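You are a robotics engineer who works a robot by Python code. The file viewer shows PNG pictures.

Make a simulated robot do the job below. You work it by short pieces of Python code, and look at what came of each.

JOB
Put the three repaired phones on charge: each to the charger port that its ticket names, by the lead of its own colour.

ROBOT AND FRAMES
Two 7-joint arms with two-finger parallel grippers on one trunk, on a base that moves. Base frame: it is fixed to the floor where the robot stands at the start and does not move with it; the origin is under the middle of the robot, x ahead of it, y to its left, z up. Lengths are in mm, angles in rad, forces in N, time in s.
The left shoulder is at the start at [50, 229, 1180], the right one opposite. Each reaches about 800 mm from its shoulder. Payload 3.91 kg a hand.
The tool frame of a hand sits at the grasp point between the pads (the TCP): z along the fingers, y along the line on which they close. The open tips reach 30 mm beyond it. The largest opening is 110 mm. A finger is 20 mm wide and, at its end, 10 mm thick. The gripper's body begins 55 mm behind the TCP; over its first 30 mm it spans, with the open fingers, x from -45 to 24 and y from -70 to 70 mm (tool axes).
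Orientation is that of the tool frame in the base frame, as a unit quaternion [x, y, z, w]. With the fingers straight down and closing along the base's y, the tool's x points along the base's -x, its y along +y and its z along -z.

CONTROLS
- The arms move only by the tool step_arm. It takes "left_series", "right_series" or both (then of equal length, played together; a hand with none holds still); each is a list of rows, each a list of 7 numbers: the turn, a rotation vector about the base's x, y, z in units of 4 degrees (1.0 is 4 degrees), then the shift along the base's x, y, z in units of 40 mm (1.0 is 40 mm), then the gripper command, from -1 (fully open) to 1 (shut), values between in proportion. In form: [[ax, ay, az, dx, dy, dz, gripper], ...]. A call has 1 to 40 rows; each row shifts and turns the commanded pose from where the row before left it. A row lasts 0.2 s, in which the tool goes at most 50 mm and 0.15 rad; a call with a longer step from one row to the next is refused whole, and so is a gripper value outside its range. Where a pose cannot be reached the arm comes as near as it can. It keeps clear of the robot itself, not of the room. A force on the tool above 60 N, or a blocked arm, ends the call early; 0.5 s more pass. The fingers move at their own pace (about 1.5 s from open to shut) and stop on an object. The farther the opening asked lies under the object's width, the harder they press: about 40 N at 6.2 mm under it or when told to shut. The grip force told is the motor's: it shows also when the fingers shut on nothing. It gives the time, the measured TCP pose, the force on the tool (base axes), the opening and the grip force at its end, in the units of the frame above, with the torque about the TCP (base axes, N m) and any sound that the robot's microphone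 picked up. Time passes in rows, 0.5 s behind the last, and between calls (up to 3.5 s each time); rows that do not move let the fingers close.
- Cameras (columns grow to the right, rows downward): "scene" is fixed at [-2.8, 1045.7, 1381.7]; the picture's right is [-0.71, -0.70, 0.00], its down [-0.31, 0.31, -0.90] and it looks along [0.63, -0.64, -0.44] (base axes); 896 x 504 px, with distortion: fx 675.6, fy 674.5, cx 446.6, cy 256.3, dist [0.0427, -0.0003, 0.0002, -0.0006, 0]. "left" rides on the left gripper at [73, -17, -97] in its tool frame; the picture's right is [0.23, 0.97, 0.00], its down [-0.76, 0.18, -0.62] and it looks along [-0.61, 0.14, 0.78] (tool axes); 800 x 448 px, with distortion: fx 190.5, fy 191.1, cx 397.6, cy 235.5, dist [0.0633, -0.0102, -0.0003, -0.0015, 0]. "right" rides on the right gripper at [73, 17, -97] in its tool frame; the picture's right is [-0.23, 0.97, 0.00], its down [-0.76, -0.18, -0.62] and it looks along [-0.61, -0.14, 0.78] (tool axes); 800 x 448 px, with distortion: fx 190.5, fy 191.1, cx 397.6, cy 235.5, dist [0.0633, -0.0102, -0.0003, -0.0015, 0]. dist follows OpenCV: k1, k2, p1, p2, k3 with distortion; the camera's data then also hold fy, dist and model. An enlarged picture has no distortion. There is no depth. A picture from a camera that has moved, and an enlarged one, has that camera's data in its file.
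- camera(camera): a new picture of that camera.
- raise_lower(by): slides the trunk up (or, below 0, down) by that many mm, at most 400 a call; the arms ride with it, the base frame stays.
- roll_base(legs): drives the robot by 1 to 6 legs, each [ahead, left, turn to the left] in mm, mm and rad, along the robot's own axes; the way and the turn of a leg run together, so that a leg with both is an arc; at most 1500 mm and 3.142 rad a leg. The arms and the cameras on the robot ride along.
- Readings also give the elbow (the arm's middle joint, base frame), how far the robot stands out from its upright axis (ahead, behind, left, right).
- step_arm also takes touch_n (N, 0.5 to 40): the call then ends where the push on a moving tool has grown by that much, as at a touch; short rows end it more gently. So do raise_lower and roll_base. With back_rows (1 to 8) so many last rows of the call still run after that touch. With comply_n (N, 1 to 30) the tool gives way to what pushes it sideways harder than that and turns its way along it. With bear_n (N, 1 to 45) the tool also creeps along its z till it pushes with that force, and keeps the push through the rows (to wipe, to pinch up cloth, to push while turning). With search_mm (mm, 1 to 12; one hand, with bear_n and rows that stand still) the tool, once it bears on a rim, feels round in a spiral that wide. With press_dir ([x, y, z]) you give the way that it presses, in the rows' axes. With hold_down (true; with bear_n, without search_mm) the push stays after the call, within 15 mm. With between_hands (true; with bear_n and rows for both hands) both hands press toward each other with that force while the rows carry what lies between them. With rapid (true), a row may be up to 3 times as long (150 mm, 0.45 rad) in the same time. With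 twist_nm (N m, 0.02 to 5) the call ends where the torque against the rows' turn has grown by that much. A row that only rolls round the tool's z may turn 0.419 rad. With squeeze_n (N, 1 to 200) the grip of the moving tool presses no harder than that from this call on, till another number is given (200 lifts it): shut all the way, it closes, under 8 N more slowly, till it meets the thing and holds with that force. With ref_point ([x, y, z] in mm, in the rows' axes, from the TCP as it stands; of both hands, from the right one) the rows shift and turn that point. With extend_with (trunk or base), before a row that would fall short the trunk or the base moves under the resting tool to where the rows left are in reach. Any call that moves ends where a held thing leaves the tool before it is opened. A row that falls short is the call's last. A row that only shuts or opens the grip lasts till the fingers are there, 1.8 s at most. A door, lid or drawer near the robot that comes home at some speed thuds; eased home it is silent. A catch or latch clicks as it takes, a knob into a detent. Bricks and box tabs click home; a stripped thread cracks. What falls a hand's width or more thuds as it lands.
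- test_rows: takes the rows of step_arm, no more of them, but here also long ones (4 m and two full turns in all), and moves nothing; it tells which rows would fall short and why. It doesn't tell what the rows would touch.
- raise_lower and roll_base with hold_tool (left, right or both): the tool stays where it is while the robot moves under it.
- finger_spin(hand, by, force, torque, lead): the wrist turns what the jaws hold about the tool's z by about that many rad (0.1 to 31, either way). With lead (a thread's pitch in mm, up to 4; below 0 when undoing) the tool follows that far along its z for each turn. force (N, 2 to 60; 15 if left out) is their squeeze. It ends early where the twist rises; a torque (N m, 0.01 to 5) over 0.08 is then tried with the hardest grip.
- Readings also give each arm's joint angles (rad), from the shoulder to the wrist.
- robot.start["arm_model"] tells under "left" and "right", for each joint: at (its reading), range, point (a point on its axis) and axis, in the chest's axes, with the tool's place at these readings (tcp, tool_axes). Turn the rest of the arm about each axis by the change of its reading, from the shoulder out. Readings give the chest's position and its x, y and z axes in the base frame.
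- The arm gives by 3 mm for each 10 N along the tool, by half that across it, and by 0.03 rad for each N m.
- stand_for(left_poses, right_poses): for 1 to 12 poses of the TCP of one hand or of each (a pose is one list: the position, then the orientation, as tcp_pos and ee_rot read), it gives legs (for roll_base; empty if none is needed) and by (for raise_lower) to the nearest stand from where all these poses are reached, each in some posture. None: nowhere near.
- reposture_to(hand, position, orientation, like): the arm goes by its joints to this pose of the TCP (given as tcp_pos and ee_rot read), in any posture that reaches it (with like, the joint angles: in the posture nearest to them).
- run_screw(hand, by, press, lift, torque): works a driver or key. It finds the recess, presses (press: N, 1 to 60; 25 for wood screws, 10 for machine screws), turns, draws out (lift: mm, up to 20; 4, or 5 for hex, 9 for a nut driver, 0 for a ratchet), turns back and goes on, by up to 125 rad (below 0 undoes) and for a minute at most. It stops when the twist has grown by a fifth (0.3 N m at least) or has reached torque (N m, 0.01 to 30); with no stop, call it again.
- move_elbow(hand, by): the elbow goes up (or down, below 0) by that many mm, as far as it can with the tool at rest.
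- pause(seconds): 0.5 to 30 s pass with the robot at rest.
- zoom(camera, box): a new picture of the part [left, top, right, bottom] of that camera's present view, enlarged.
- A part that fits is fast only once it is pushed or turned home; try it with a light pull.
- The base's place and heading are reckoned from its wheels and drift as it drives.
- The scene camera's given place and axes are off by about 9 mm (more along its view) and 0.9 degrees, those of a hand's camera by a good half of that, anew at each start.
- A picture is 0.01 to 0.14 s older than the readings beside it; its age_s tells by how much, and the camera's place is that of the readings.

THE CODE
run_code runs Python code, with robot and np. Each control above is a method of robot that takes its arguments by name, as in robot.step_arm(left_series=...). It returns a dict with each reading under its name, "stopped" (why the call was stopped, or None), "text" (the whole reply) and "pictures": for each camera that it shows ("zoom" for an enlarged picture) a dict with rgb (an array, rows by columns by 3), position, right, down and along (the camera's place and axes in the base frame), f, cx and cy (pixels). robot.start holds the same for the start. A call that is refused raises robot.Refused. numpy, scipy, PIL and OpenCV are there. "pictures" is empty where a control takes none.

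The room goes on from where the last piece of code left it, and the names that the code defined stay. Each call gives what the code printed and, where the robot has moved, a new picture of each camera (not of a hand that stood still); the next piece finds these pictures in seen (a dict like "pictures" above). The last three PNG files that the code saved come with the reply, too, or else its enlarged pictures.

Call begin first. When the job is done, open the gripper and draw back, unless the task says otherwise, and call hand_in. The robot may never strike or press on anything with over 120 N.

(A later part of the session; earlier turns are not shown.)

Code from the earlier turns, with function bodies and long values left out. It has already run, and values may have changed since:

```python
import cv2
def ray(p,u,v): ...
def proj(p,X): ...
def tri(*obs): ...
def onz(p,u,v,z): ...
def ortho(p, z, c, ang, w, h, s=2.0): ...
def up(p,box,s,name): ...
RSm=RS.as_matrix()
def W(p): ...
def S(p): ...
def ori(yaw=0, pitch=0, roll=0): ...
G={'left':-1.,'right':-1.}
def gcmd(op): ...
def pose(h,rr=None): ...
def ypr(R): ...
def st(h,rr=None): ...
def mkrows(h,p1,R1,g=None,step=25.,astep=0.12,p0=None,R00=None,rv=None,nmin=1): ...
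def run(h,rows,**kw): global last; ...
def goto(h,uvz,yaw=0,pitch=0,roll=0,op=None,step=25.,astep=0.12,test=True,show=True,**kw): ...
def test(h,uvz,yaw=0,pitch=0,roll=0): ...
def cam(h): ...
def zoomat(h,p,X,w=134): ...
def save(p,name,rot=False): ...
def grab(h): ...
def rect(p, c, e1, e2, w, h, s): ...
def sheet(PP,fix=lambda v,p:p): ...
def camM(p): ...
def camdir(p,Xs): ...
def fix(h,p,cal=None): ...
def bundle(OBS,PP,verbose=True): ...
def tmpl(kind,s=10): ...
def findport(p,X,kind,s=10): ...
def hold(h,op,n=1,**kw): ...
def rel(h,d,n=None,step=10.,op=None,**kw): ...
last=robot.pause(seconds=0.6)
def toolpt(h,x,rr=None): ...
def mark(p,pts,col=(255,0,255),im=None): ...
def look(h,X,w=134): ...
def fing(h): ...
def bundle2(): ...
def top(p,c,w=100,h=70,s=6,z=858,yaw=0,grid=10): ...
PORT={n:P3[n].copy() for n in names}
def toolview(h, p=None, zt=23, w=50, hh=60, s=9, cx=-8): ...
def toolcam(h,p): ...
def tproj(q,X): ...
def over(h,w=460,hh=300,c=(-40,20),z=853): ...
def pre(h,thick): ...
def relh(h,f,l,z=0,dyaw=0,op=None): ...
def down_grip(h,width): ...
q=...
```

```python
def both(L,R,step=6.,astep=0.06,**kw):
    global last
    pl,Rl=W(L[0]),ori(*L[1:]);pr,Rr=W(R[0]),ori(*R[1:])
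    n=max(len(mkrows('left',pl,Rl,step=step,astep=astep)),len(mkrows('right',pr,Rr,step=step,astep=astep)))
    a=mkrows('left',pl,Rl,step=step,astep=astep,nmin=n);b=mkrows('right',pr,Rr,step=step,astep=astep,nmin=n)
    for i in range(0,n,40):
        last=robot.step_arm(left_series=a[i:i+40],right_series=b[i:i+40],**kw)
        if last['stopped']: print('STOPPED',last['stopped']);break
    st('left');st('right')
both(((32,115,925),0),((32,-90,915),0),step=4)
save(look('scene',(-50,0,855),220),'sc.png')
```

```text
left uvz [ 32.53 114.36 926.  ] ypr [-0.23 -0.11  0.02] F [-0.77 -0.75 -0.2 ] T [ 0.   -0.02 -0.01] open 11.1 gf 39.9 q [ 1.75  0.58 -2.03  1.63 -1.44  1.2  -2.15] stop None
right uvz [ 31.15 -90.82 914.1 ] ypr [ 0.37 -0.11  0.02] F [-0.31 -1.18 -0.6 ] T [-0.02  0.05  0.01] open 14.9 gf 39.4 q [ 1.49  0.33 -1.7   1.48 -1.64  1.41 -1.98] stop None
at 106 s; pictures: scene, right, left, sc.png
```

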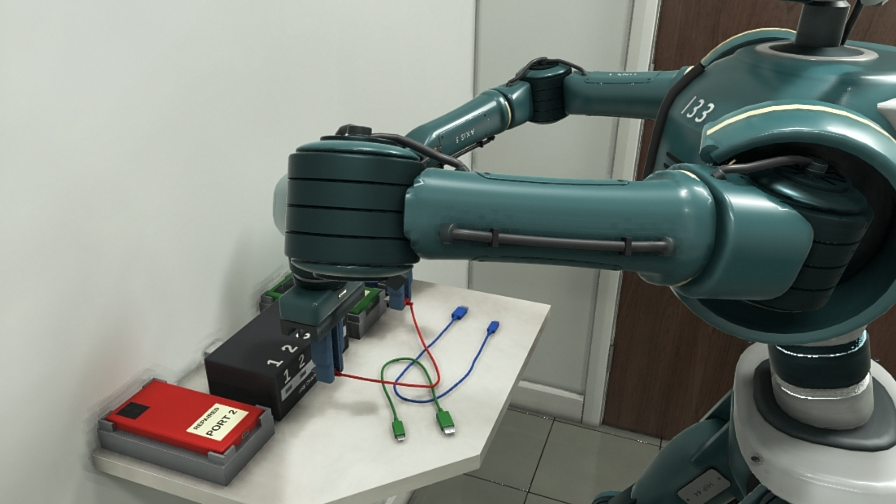

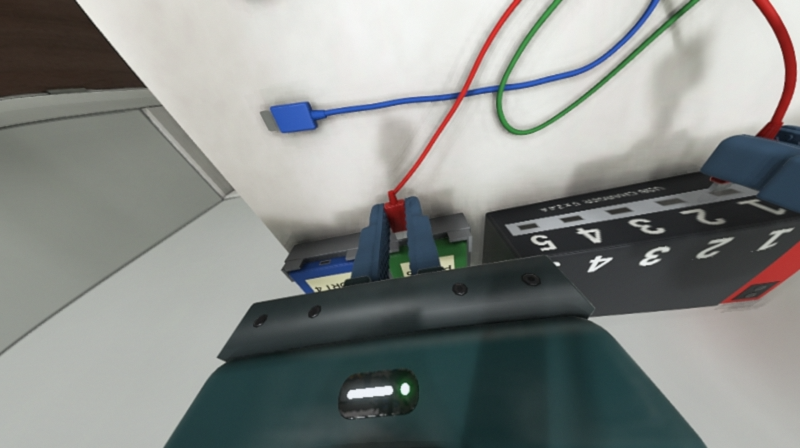

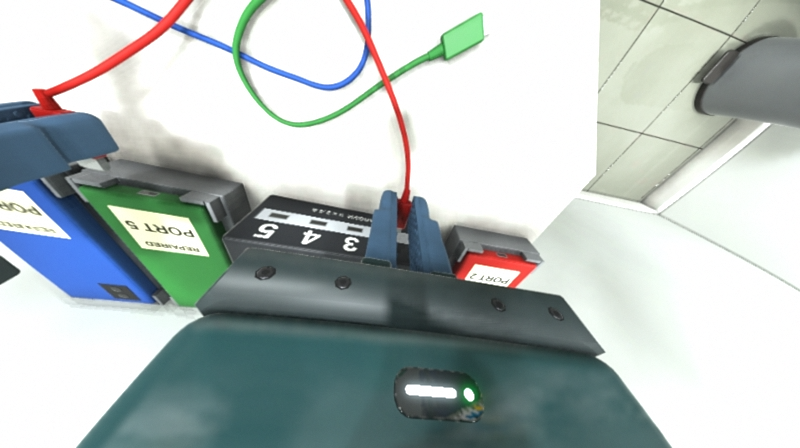

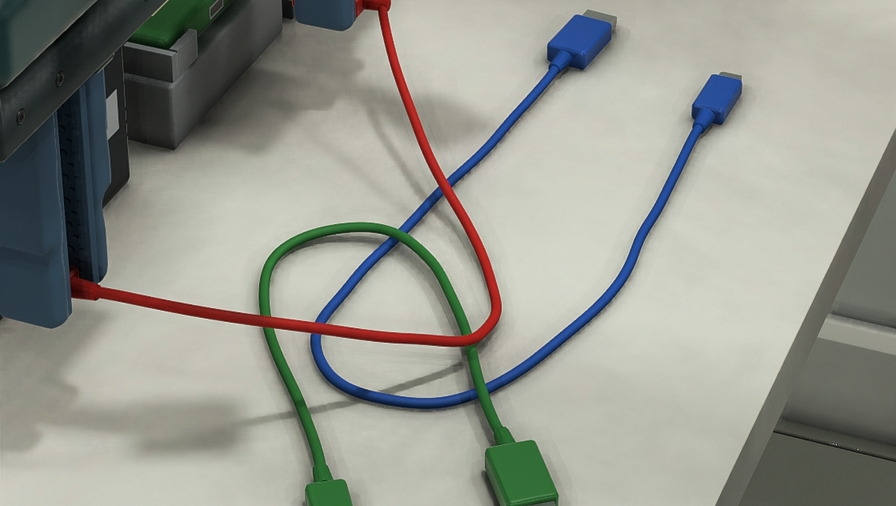

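```python
both(((28,110,1000),0),((28,-90,1000),0),step=10)
both(((28,228,1000),0),((28,30,1000),0),step=10)
both(((30,228,935),0),((28,30,945),0),step=8)
```

```text
left uvz [ 26.86 110.97 999.6 ] ypr [ 0.24 -0.14 -0.09] F [ 0.18 -0.08 -1.  ] T [-0.   -0.01 -0.03] open 11.1 gf 39.5 q [ 1.87  0.61 -1.95  1.68 -1.35  1.34 -2.14] stop None
right uvz [ 28.02 -89.75 999.7 ] ypr [-0.35 -0.09  0.14] F [ 0.   0.  -0.3] T [ 0.01  0.04 -0.04] open 14.9 gf 40.3 q [ 1.62  0.35 -1.61  1.53 -1.52  1.55 -1.95] stop None
left uvz [ 27.25 227.16 998.2 ] ypr [0.13 0.38 0.15] F [-0.31  0.03 -0.4 ] T [ 0.03 -0.03  0.01] open 11.1 gf 40.4 q [ 1.92  0.89 -2.02  1.7  -1.38  1.36 -2.39] stop None
right uvz [  26.55   30.87 1001.8 ] ypr [0.13 0.27 0.18] F [ 0.8   0.08 -1.  ] T [-0.01 -0.01 -0.03] open 14.9 gf 40.3 q [ 1.61 -0.03 -1.6   1.2  -1.53  1.55 -1.91] stop None
left uvz [ 31.76 227.45 936.2 ] ypr [ 0.13 -0.14 -0.09] F [-0.7  -0.34  0.1 ] T [0.01 0.01 0.01] open 11.1 gf 40.1 q [ 1.78  0.86 -2.05  1.66 -1.45  1.25 -2.39] stop None
right uvz [ 27.73  28.59 942.8 ] ypr [0.24 0.27 0.18] F [0.59 0.83 0.  ] T [0.01 0.03 0.01] open 15.0 gf 40.1 q [ 1.52 -0.03 -1.66  1.19 -1.59  1.46 -1.92] stop None
at 114 s; pictures: scene, right, left
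```

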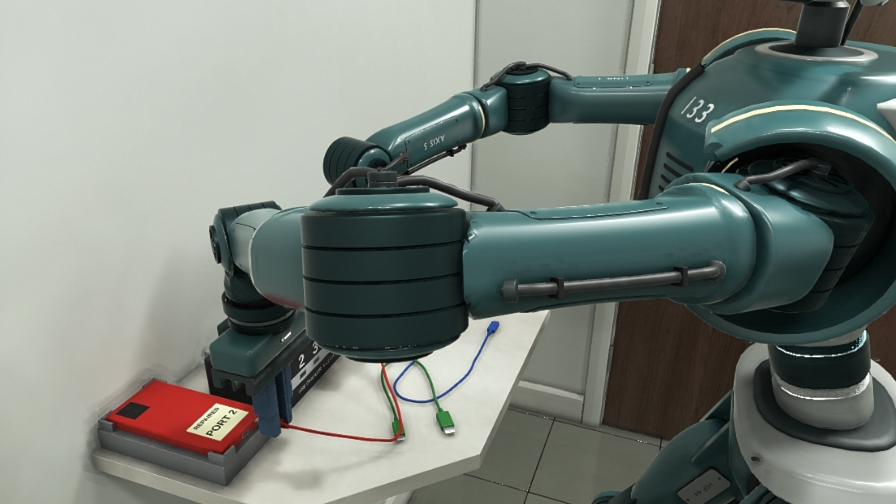

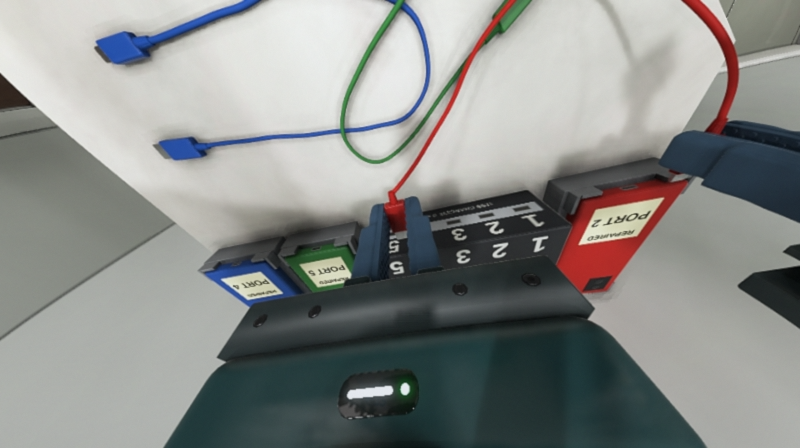

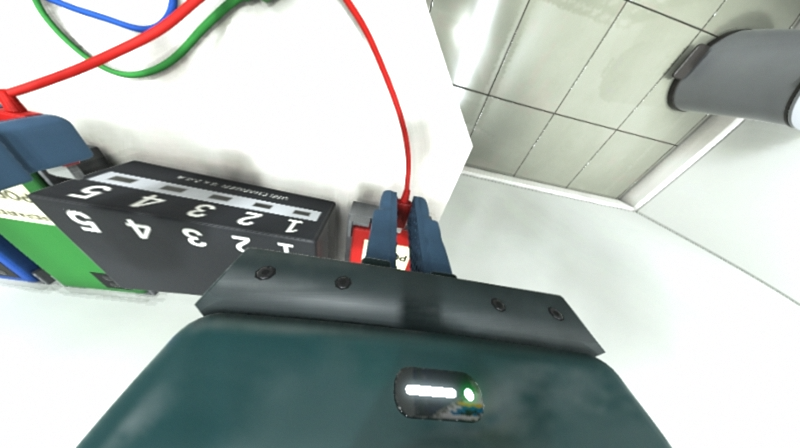

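```python
goto('left',(36,228.3,910.5),step=6)
goto('left',(43,228.3,910.5),step=3)
last=robot.pause(seconds=0.5);st('left')
def face(h,n,w=134,s=12,u=None):
    X=PORT[n].copy()
    q=look(h,X-np.array([4,0,0]),w if h!='scene' else 150)
    Xf,sc_=findport(q,X,'A' if n[0]=='p' else 'C')
    return q,Xf,sc_
def crop(q,X,w=300,hh=225,k=2,rot=False):
    uv=proj(q,W(X))[0]
    im=cv2.getRectSubPix(q['rgb'],(w,hh),tuple(map(float,uv)));im=cv2.resize(im,None,fx=k,fy=k,interpolation=cv2.INTER_CUBIC)
    return im[::-1,::-1] if rot else im
def three(n,hs=('left','right','scene')):
    out=[];Q={}
    for h in hs:
        q,Xf,sc_=face(h,n);print(h,'port seen at',Xf,round(sc_,2));Q[h]=q
        out.append(crop(q,PORT[n]-np.array([5,0,0]),200,200,2,rot=h!='scene'))
    save(np.hstack(out),'three.png');return Q
Q=three('red')
```

```text
left uvz [ 34.93 229.65 911.6 ] ypr [-0.46 -0.11  0.02] F [ 0.13 -0.93 -0.2 ] T [-0.02 -0.01  0.  ] open 11.1 gf 40.0 q [ 1.75  0.83 -2.09  1.62 -1.46  1.19 -2.41] stop None
left uvz [ 44.38 227.52 909.1 ] ypr [ 0.13 -0.    0.  ] F [-0.65 -0.48  0.  ] T [ 0.01 -0.    0.02] open 11.1 gf 40.3 q [ 1.74  0.81 -2.08  1.58 -1.45  1.19 -2.42] stop None
left uvz [ 44.15 227.51 909.  ] ypr [ 0.13 -0.11  0.02] F [-0.16  0.62 -1.  ] T [-0.02 -0.01  0.  ] open 11.1 gf 40.6 q [ 1.74  0.81 -2.08  1.58 -1.45  1.19 -2.42] stop None
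left port seen at [ 72.1  228.69 881.96] 0.56
right port seen at [ 72.1  229.89 881.86] 0.86
scene port seen at [ 72.1  228.29 883.26] 0.77
at 117 s; pictures: scene, left, three.png
```

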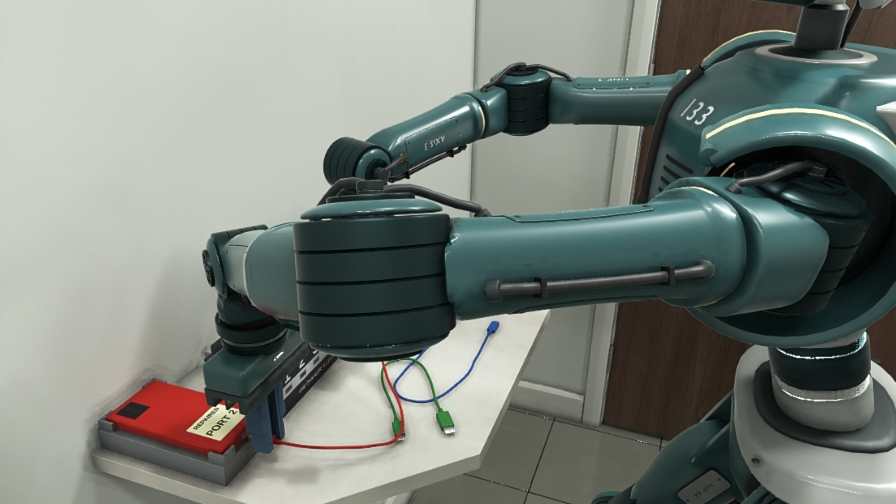

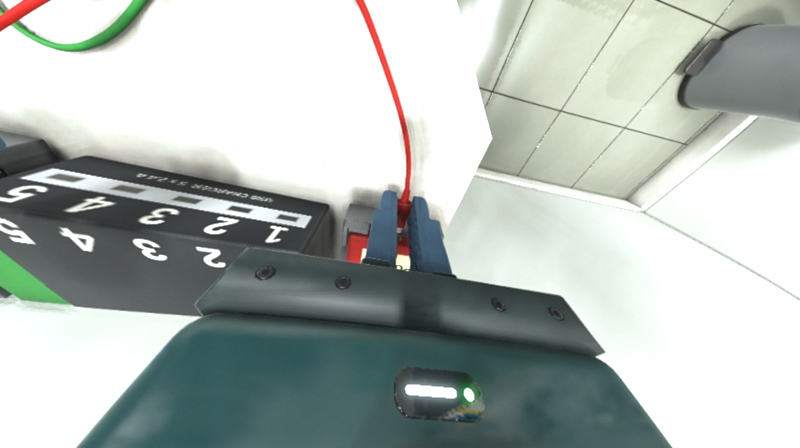

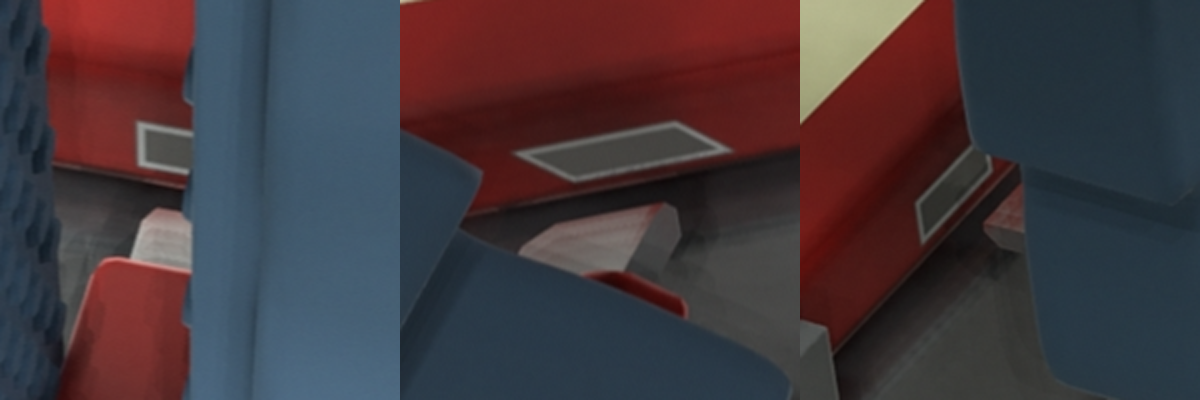

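```python
def uncrop(q,n,x,y,rot,k=2,w=200):
    uv=proj(q,W(PORT[n]-np.array([5,0,0])))[0]
    if rot: x,y=w*k-1-x,w*k-1-y
    return uv+np.array([(x+.5)/k-w/2,(y+.5)/k-w/2])
def reltri(Q,n,ref,obs):
    A=np.zeros((3,3));b=np.zeros(3);rs=[]
    for i,(h,q) in enumerate(Q.items()):
        if h not in obs: continue
        (x0,y0),(x1,y1)=obs[h]
        a0=uncrop(q,n,x0-400*i,y0,h!='scene');a1=uncrop(q,n,x1-400*i,y1,h!='scene')
        uv=proj(q,W(PORT[n]+np.array(ref)))[0]+a1-a0
        o,d=ray(q,*uv);M=np.eye(3)-np.outer(d,d);wt=1. if h!='scene' else .5;A+=wt*M;b+=wt*M@o;rs.append((o,M))
    X=np.linalg.solve(A,b);print('rel',S(X)-PORT[n],'res',np.array([np.linalg.norm(M@(X-o)) for o,M in rs]));return S(X)-PORT[n]
reltri(Q,'red',(0,5.45,2.6),{'left':((136,121),(157,208)),'right':((514,153),(555,224)),'scene':((916,203),(984,226))})
# front top edge of the taper's start / tip width from the right view
q=Q['right']
for xy in [(555,224),(667,203),(680,235),(520,254),(636,258)]:
    a0=uncrop(q,'red',514-400,153,True);a1=uncrop(q,'red',xy[0]-400,xy[1],True)
    uv=proj(q,W(PORT['red']+np.array((0,5.45,2.6))))[0]+a1-a0
    print(xy,[ (S(onz(q,*uv,PORT['red'][2]+dz))-PORT['red']) for dz in (0,1)])
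```

```text
rel [-5.05  2.86 -0.33] res [0.11 0.12 0.17]
(555, 224) [array([-5.18,  2.65,  0.  ]), array([-5.92,  1.51,  1.  ])]
(667, 203) [array([-5.26, -4.71,  0.  ]), array([-6. , -5.8,  1. ])]
(680, 235) [array([-8.34, -6.82,  0.  ]), array([-9.06, -7.9 ,  1.  ])]
(520, 254) [array([-7.24,  4.02,  0.  ]), array([-7.97,  2.87,  1.  ])]
(636, 258) [array([-9.6 , -4.48,  0.  ]), array([-10.31,  -5.58,   1.  ])]
at 117 s; pictures: none, as the robot has not moved
```

```python
rel('left',(3.5,0.85,1.15),n=3);last=robot.pause(seconds=0.5);st('left')
Q=three('red')
```

```text
left uvz [ 45.72 228.57 910.7 ] ypr [ 0.13 -0.11  0.02] F [ 0.72 -0.1  -0.1 ] T [ 0.03 -0.   -0.01] open 11.1 gf 39.9 q [ 1.74  0.8  -2.08  1.57 -1.44  1.19 -2.43] stop None
left port seen at [ 72.1  228.59 882.16] 0.37
right port seen at [ 72.1  229.89 881.86] 0.66
scene port seen at [ 72.1  228.39 883.36] 0.39
at 118 s; pictures: scene, three.png
```

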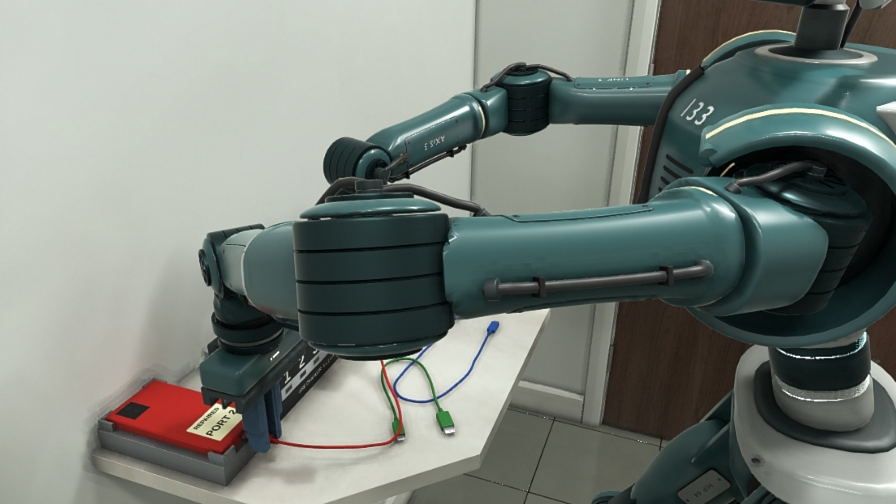

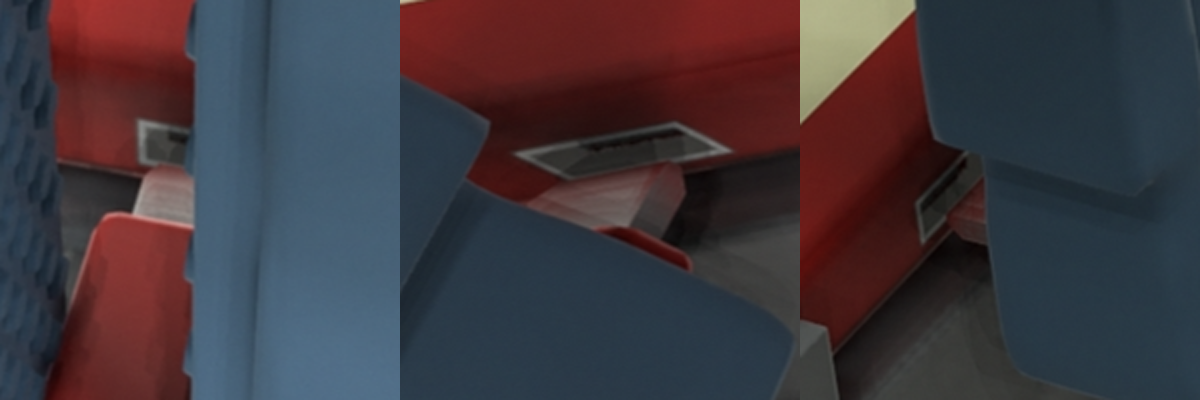

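```python
reltri(Q,'red',(0,5.45,2.6),{'left':((136,120),(153,166)),'right':((514,153),(565,182)),'scene':((916,203),(948,213))})
```

```text
rel [-1.71  3.61  0.15] res [0.23 0.15 0.29]
at 118 s; pictures: none, as the robot has not moved
```

```python
def Fs(h): return RSm.T@np.array(last[h+'_contact_force'])
def push(h,total,d=1.0,fmax=14):
    s=0
    while s<total-1e-6:
        g=G[h];dd=RSm@np.array([d,0,0])/40
        run(h,[[0,0,0,*map(float,dd),g]]+[[0,0,0,0,0,0,g]]*3);s+=d
        F=Fs(h);snd=[l for l in last['text'].split('\n') if 'sound' in l or 'hear' in l or 'click' in l]
        print(round(s,1),toolpt(h,(0,0,0)),F,snd)
        if np.linalg.norm(F)>fmax or last['stopped']: break
rel('left',(0,0,0.4))
push('left',9,1.0,12)
print(last['text'])
Q=three('red')
```

```text
1.0 [ 46.97 228.67 911.3 ] [-0.43 -0.47 -1.3 ] []
2.0 [ 48.16 227.91 909.4 ] [-1.22  0.21  0.  ] []
3.0 [ 48.6  228.16 909.5 ] [-1.79 -0.08 -1.  ] []
4.0 [ 49.2  227.78 910.6 ] [-2.7  -0.66  0.4 ] []
5.0 [ 49.74 227.76 910.6 ] [-5.03  0.27  1.5 ] []
6.0 [ 50.76 227.85 911.2 ] [-5.73 -0.08  0.9 ] []
7.0 [ 51.16 228.   911.2 ] [-6.12 -0.23  1.2 ] []
8.0 [ 51.76 228.61 910.1 ] [-7.28 -0.37  0.7 ] []
9.0 [ 52.12 228.67 910.2 ] [-8.33 -1.    1.7 ] []
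time_s: 126.7
left_tcp_pos: [544.6, 780.1, 910.2]
left_ee_rot: [-0.208, 0.978, -0.001, -0.008]
left_contact_force: [-7.2, -4.3, 1.7]
left_mean force: [-7.27, -3.8, 1.3]
left_wrist_torque: [-0.07, 0.16, 0.0]
left_opening: 11.1
left_grasp_force: 39.9
left_joint angles: [1.73, 0.785, -2.068, 1.529, -1.424, 1.206, -2.457]
left_elbow: [271.1, 837.1, 1210.2]
right_tcp_pos: [603.2, 587.0, 942.8]
right_ee_rot: [-0.209, 0.978, 0.002, 0.002]
right_contact_force: [-0.1, -0.3, -0.5]
right_mean force: [-0.17, 0.01, -0.16]
right_wrist_torque: [-0.02, 0.02, 0.0]
right_opening: 15.0
right_grasp_force: 40.1
right_joint angles: [1.52, -0.031, -1.66, 1.187, -1.587, 1.468, -1.922]
right_elbow: [606.9, 288.8, 1166.9]
left joints allow a turn about the tool's z of: [0.524, -5.585]
trunk travel left (down, up): [-403.0, 100.0]
robot x, y, heading: [194.4, 325.7, 0.418]
stands out: [556.0, 295.0, 508.0, 295.0]
chest position: [194.2, 322.1, 1180.3]
chest axes: [[0.9125, 0.4091, 0.0009], [-0.4091, 0.9125, 0.0001], [-0.0008, -0.0005, 1.0]]
left port seen at [ 72.1  228.29 882.16] 0.31
right port seen at [ 72.1  226.59 883.56] 0.42
scene port seen at [ 72.1  228.69 883.66] 0.29
at 127 s; pictures: scene, left, three.png
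```

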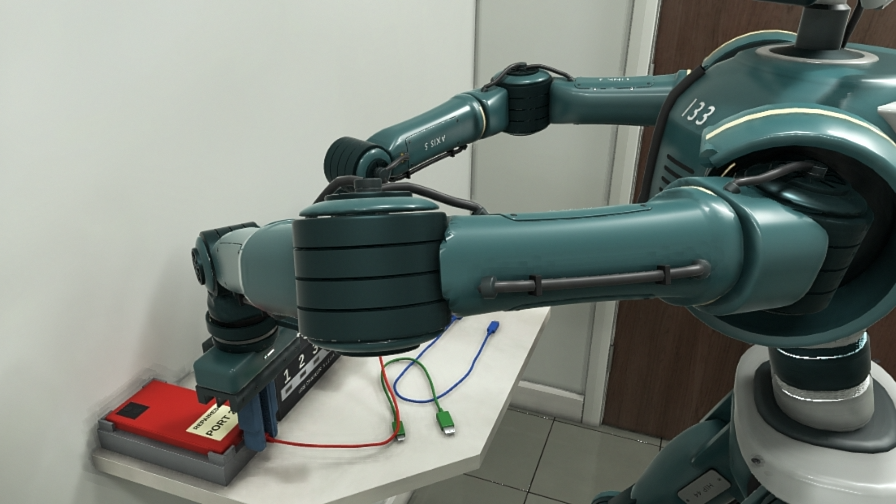

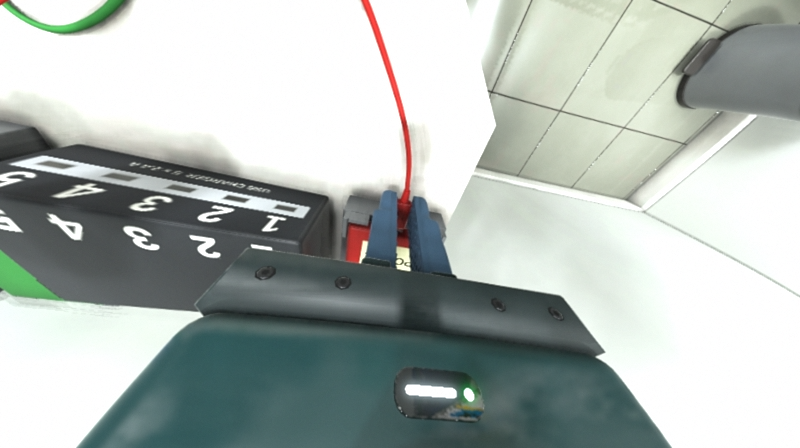

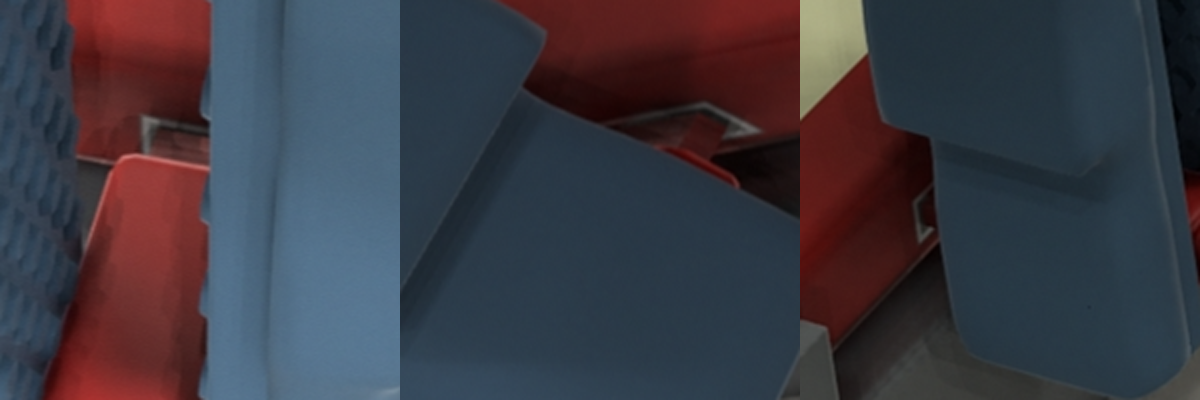

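```python
push('left',8,1.0,17);st('left')
Q=three('red')
```

```text
1.0 [ 52.61 228.56 910.1 ] [-9.31  0.97  1.2 ] []
2.0 [ 54.48 228.82 911.7 ] [-7.8   0.19  1.2 ] ['heard: snap']
3.0 [ 55.11 227.78 910.5 ] [-8.13  0.67  1.2 ] []
4.0 [ 55.86 227.01 910.9 ] [-10.86   0.68   2.3 ] []
5.0 [ 55.95 226.96 910.9 ] [-12.15   0.49   1.7 ] []
6.0 [ 56.04 226.92 911.  ] [-13.44  -0.69   4.2 ] []
7.0 [ 56.13 226.88 911.  ] [-16.32   1.46   3.5 ] []
8.0 [ 56.13 226.88 911.  ] [-15.81   1.13   4.  ] []
left uvz [ 56.13 226.88 911.  ] ypr [ 0.12 -0.92  0.08] F [-15.81   1.13   4.  ] T [ 0.03  0.33 -0.04] open 11.1 gf 40.1 q [ 1.72  0.77 -2.06  1.5  -1.42  1.21 -2.47] stop None
left port seen at [ 72.1  221.49 876.26] 0.23
right port seen at [ 72.1  228.59 884.56] 0.26
scene port seen at [ 72.1  230.39 880.26] 0.3
at 134 s; pictures: scene, left, three.png
```

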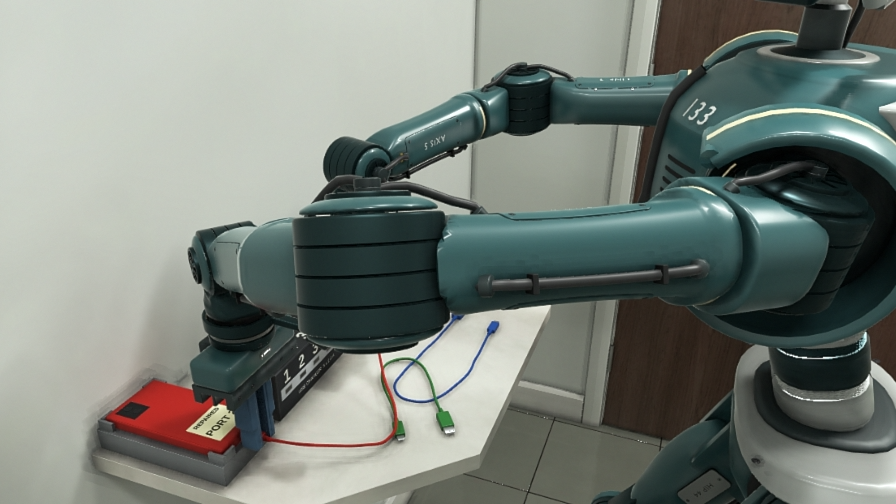

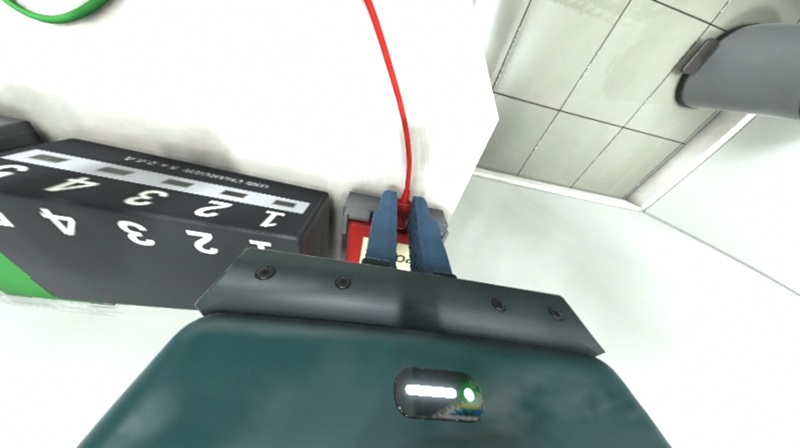

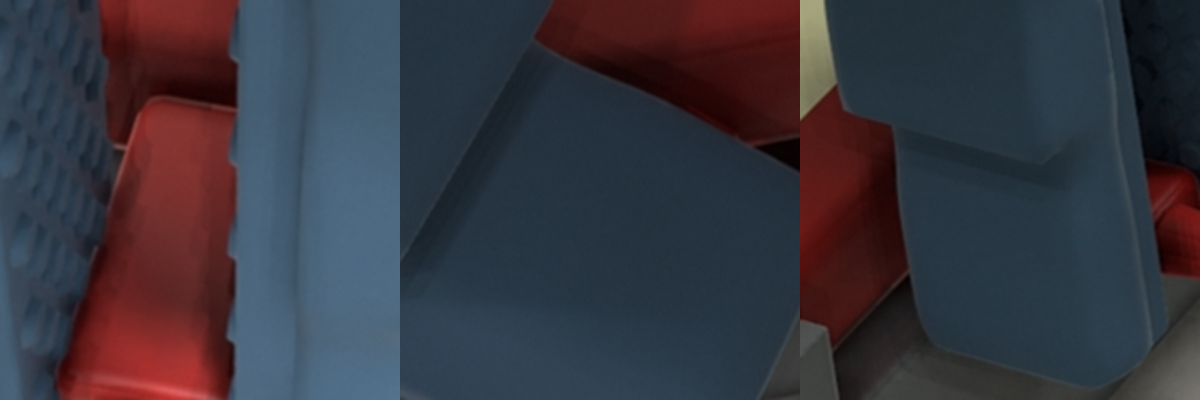

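```python
def Fm(h): return RSm.T@np.array(last.get(h+'_mean force',last[h+'_contact_force']))
def stepu(h,d,dv=0,dz=0):
    g=G[h];dd=RSm@np.array([d,dv,dz])/40
    run(h,[[0,0,0,*map(float,dd),g]]+[[0,0,0,0,0,0,g]]*4)
    snd=[l for l in last['text'].split('\n') if 'heard' in l]
    print(d,toolpt(h,(0,0,0)),Fm(h),snd);return Fm(h)
def ease(h,target):
    for i in range(16):
        F=Fm(h)
        if F[0]>target: break
        stepu(h,-float(np.clip((target-F[0])/2.5,0.5,2.0)))
ease('left',1.8)
```

```text
-2.0 [ 56.08 227.02 911.  ] [-13.41   0.15   2.77] []
-2.0 [ 55.95 226.96 910.9 ] [-9.69  0.75  2.17] []
-2.0 [ 55.73 226.95 910.7 ] [-5.2   0.16  0.8 ] []
-2.0 [ 55.64 227.   910.6 ] [-0.58 -0.03 -0.42] []
-0.9523180660695443 [ 55.64 227.   910.6 ] [-0.19  0.27 -0.19] []
-0.794658999526817 [ 54.62 227.67 910.3 ] [ 1.49  0.39 -0.35] []
-0.5 [ 54.49 227.62 910.3 ] [ 2.64  0.02 -2.4 ] []
at 142 s; pictures: scene
```

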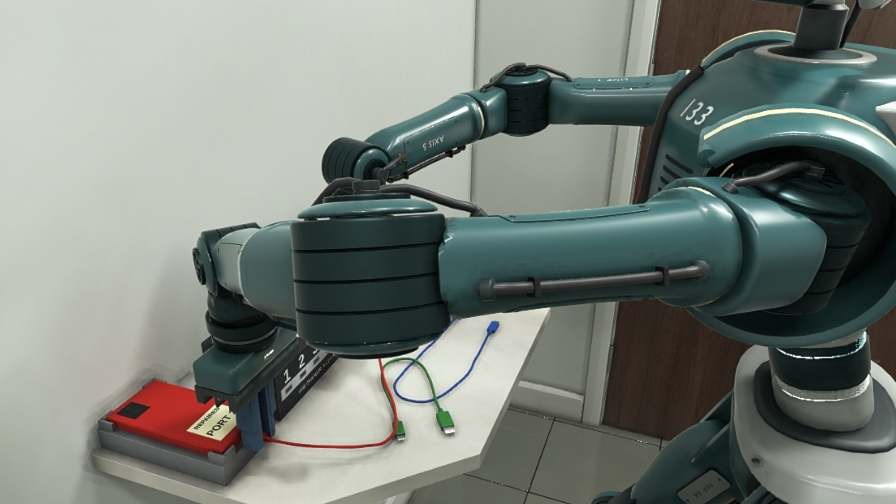

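```python
def press(h,f):
    for i in range(16):
        F=Fm(h)
        if F[0]<-f: break
        stepu(h,1.5)
press('left',10.5)
ease('left',-1.5)
hold('left',18);hold('left',18,2);st('left')
rel('left',(0,0,45),step=5)
goto('left',(10,290,1010),op=24)
save(look('scene',PORT['red'],150),'sc.png')
save(look('right',PORT['red']-np.array([10,0,0]),134),'r.png',True)
```

```text
1.5 [ 54.53 227.71 910.7 ] [ 1.02 -0.28 -1.64] []
1.5 [ 55.2  227.74 910.7 ] [-2.73  0.2  -1.11] []
1.5 [ 55.3  226.49 910.2 ] [-5.37  0.73  0.4 ] []
1.5 [ 55.43 226.54 910.3 ] [-9.2  -0.31  1.42] []
1.5 [ 55.53 226.5  910.3 ] [-11.55   0.44   2.21] []
-2.0 [ 55.43 226.54 910.3 ] [-8.74 -0.31  1.07] []
-2.0 [ 55.3  226.49 910.2 ] [-5.22  0.59  0.54] []
-1.4894296021119815 [ 55.12 226.57 910.  ] [-0.52  0.22 -0.57] []
left uvz [ 55.12 226.57 910.  ] ypr [ 0.13  0.22 -0.05] F [ 0.29 -0.57 -0.7 ] T [ 0.01 -0.01  0.02] open 18.2 gf 0.1 q [ 1.72  0.79 -2.06  1.53 -1.44  1.2  -2.45] stop None
left uvz [  11.06  290.63 1012.  ] ypr [ 0.13 -0.09  0.14] F [0.35 0.28 0.  ] T [-0.01  0.   -0.03] open 23.9 gf 0.1 q [ 1.96  1.05 -2.03  1.72 -1.4   1.44 -2.53] stop None
at 155 s; pictures: scene, left, sc.png, r.png
```

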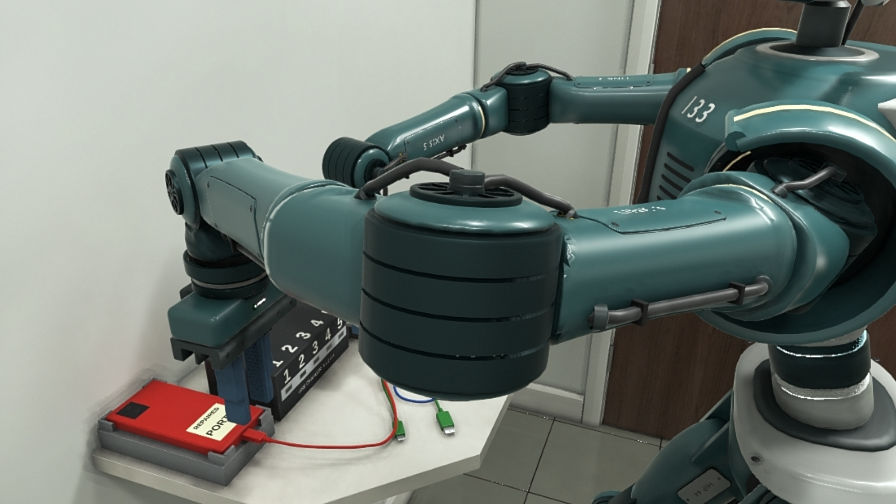

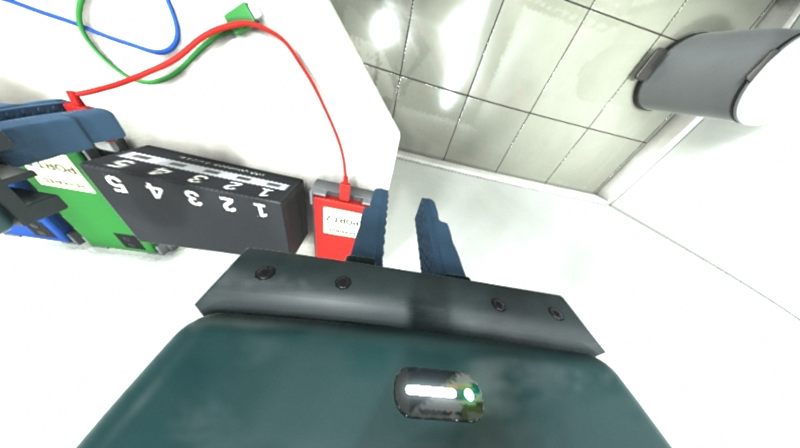

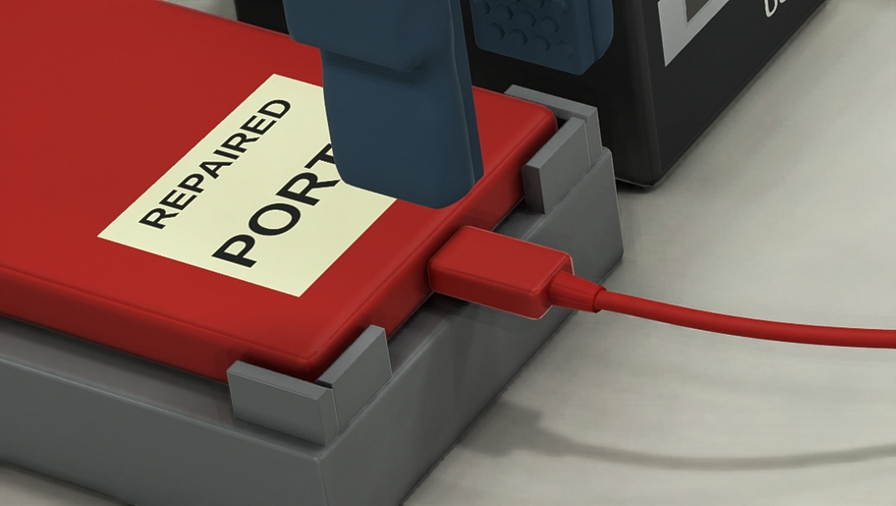

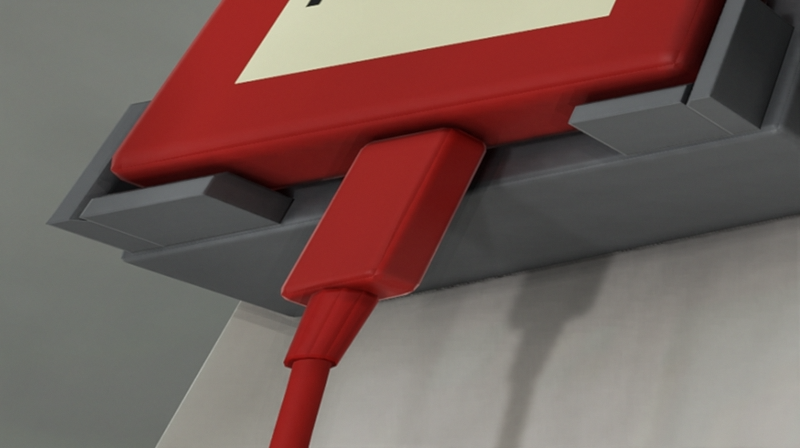

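```python
t=test('right',(62,111,909.5))
goto('left',(-5,310,1000),pitch=10)
if 'every row' in t['text']:
    goto('right',(28,111,945),step=6)
    goto('right',(36,111.1,909.7),step=6)
    goto('right',(43,111.1,909.7),step=3)
    last=robot.pause(seconds=0.5);st('right')
    Q=three('p2',('right','left','scene'))
```

```text
right hand would fall short: row 3 (row 3: joint 2 at its end (1 is at the shoulder); short by 13.0 mm and 0.0 rad; no clear posture reaches the last pose from here; it does with the base 100.0 mm ahead and 0.0 to the left; it does with the tool turned by [0.244, -0.087, 0.0] rad about the base axes; with extend_with the robot looks for a place from which the rows are in reach)
left uvz [ -5.98 308.4  998.7 ] ypr [0.23 9.77 0.13] F [-0.23 -0.77 -0.4 ] T [-0.   -0.01  0.  ] open 23.9 gf 0.1 q [ 1.97  1.23 -2.04  1.9  -1.58  1.31 -2.48] stop None
at 156 s; pictures: scene, left
```

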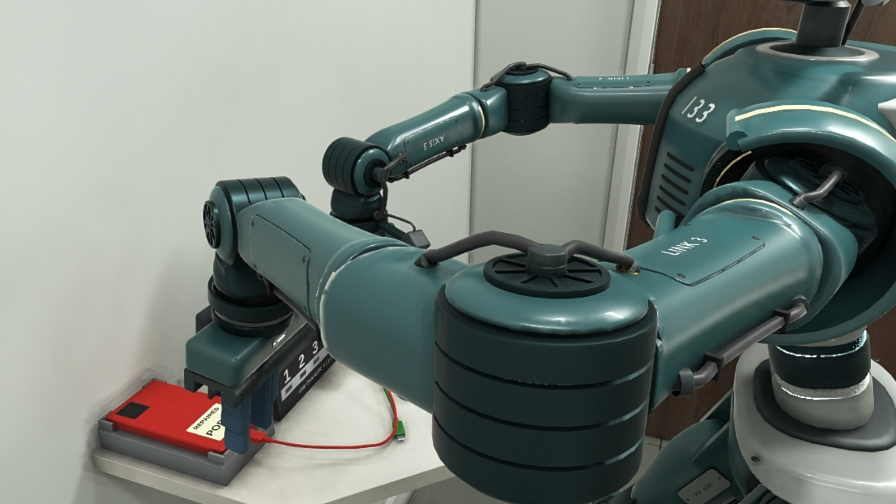

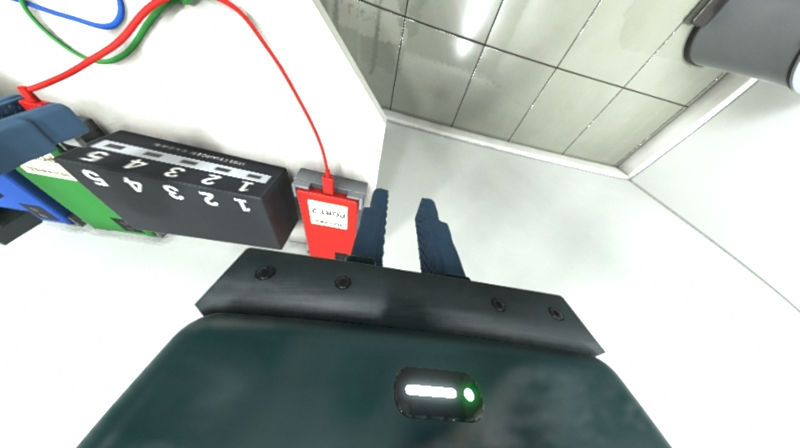

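```python
test('right',(62,47,909.5))
t=test('right',(28,80,879))
if 'every row' in t['text']:
    goto('right',(28,80,940),step=6)
    goto('right',(28,80,890),step=6)
    rel('right',(0,0,-13),step=1.0,touch_n=2.0);st('right')
    save(look('left',(20,80,860),200),'l.png',True)
```

```text
every row is in reach
every row is in reach
right uvz [ 27.57  81.1  940.3 ] ypr [0.13 0.14 0.09] F [-0.64  0.28  0.1 ] T [ 0.02 -0.01  0.01] open 15.0 gf 40.2 q [ 1.5  -0.22 -1.66  0.95 -1.58  1.47 -1.97] stop None
right uvz [ 27.88  80.08 889.9 ] ypr [ 0.13  0.22 -0.05] F [ 0.27 -0.12  1.4 ] T [-0.02 -0.    0.  ] open 15.0 gf 39.3 q [ 1.42 -0.24 -1.71  0.9  -1.63  1.39 -1.99] stop None
STOPPED stopped in row 14 (right hand): the force on the tool changed by as much as was asked; the commanded pose now lies on the row's line, as far along as the tool got
right uvz [ 28.22  78.62 880.  ] ypr [-0.35 -0.14 -0.09] F [-0.54  0.02  0.9 ] T [ 0.02 -0.01 -0.02] open 15.0 gf 40.1 q [ 1.4  -0.25 -1.72  0.87 -1.63  1.38 -2.  ] stop stopped in row 14 (right hand): the force on the tool changed by as much as was asked; the commanded pose now lies on the row's line, as far along as the tool got
at 164 s; pictures: scene, right, l.png
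```

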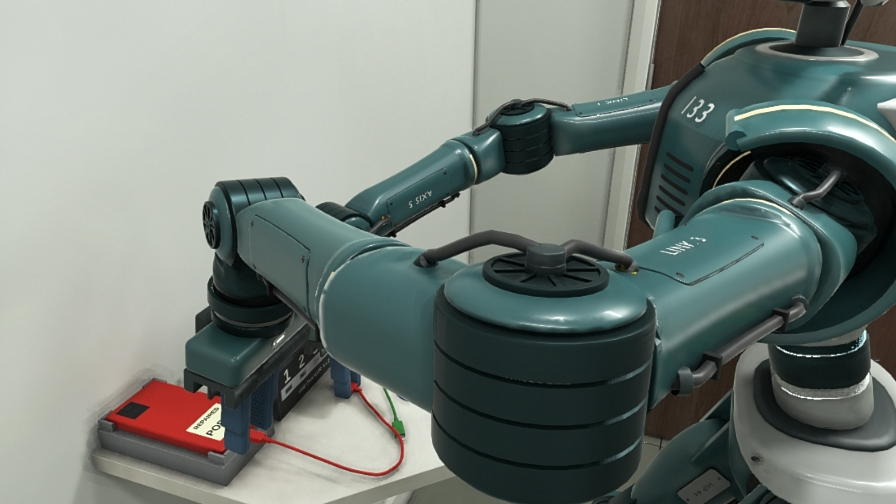

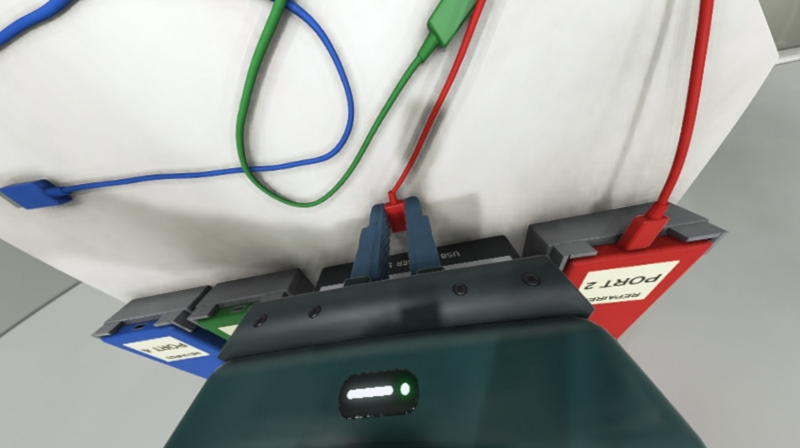

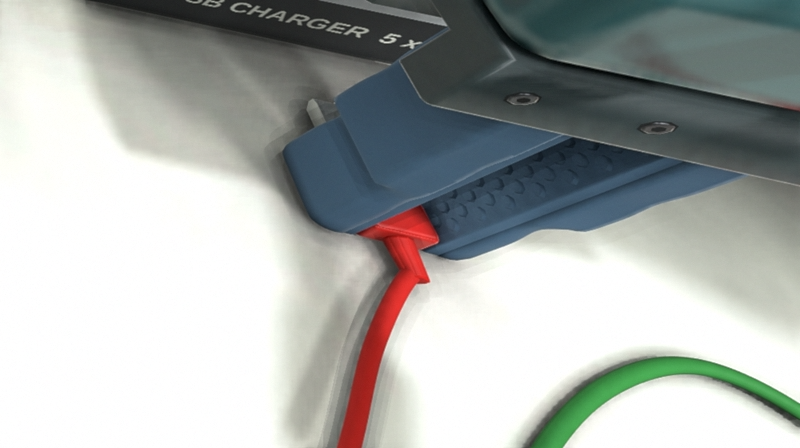

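```python
rel('right',(0,0,0.3),op=16);hold('right',24);hold('right',24,2)
rel('right',(0,0,60),step=8)
goto('right',(10,-110,960),yaw=0,pitch=10)
goto('left',(30,80,990),op=26)
goto('left',(30,80,935),op=26)
q=look('left',(28,80,855));save(top(q,(28,80),80,70,8,z=858.5),'top.png')
```

```text
right uvz [   9.08 -109.67  960.8 ] ypr [-0.13  9.88  0.14] F [0.  0.  0.1] T [ 0.    0.01 -0.04] open 23.8 gf 0.0 q [ 1.6   0.46 -1.72  1.78 -1.74  1.39 -1.78] stop None
left uvz [ 30.16  81.26 990.4 ] ypr [ 0.13 -0.2   0.16] F [-0.87 -0.49 -0.9 ] T [ 0.01 -0.   -0.02] open 25.9 gf 0.1 q [ 1.82  0.53 -1.92  1.64 -1.36  1.34 -2.09] stop None
left uvz [ 31.5   80.33 935.5 ] ypr [-0.46 -0.05 -0.22] F [ 0.63 -0.06  0.1 ] T [-0.01 -0.02  0.02] open 25.9 gf 0.0 q [ 1.74  0.51 -1.98  1.62 -1.43  1.23 -2.09] stop None
at 173 s; pictures: scene, right, left, top.png
```

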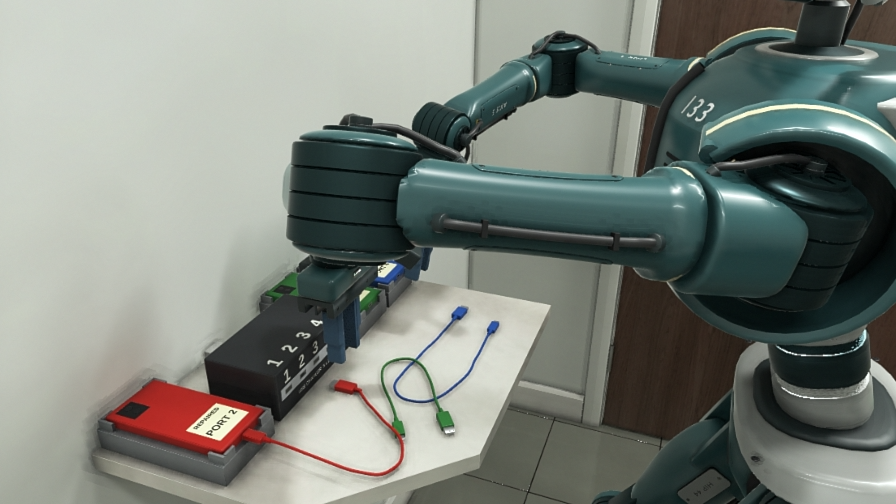

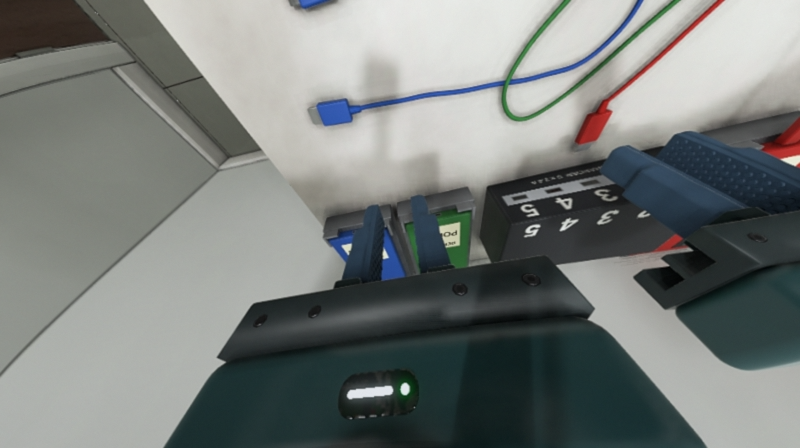

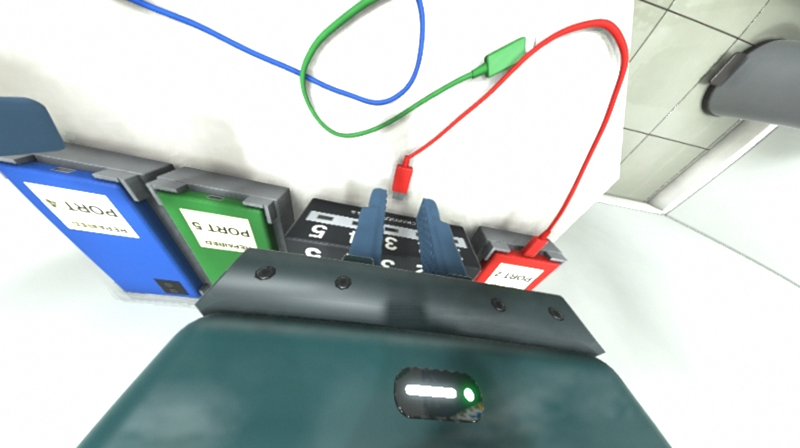

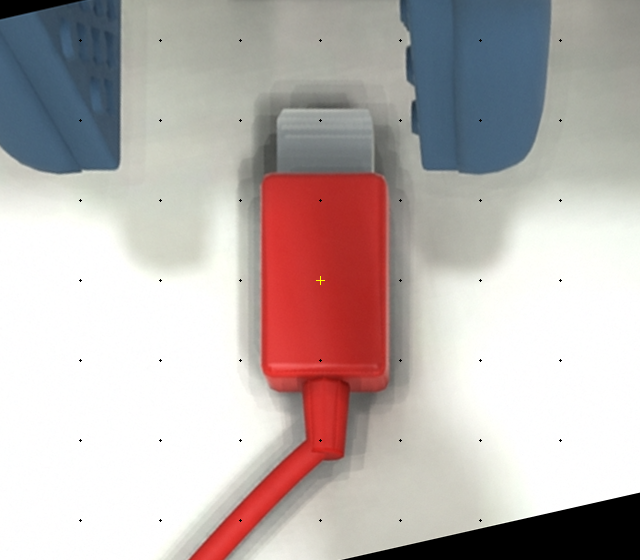

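```python
goto('left',(26.5,79.4,891),op=26,step=10)
save(pre('left',8.5),'tv.png')
```

```text
left uvz [ 24.3   77.19 890.8 ] ypr [ 0.01  0.06 -0.25] F [ 0.34  0.51 -0.4 ] T [-0.01 -0.03  0.03] open 25.9 gf 0.1 q [ 1.65  0.49 -2.02  1.6  -1.5   1.16 -2.06] stop None
at 175 s; pictures: scene, left, tv.png
```

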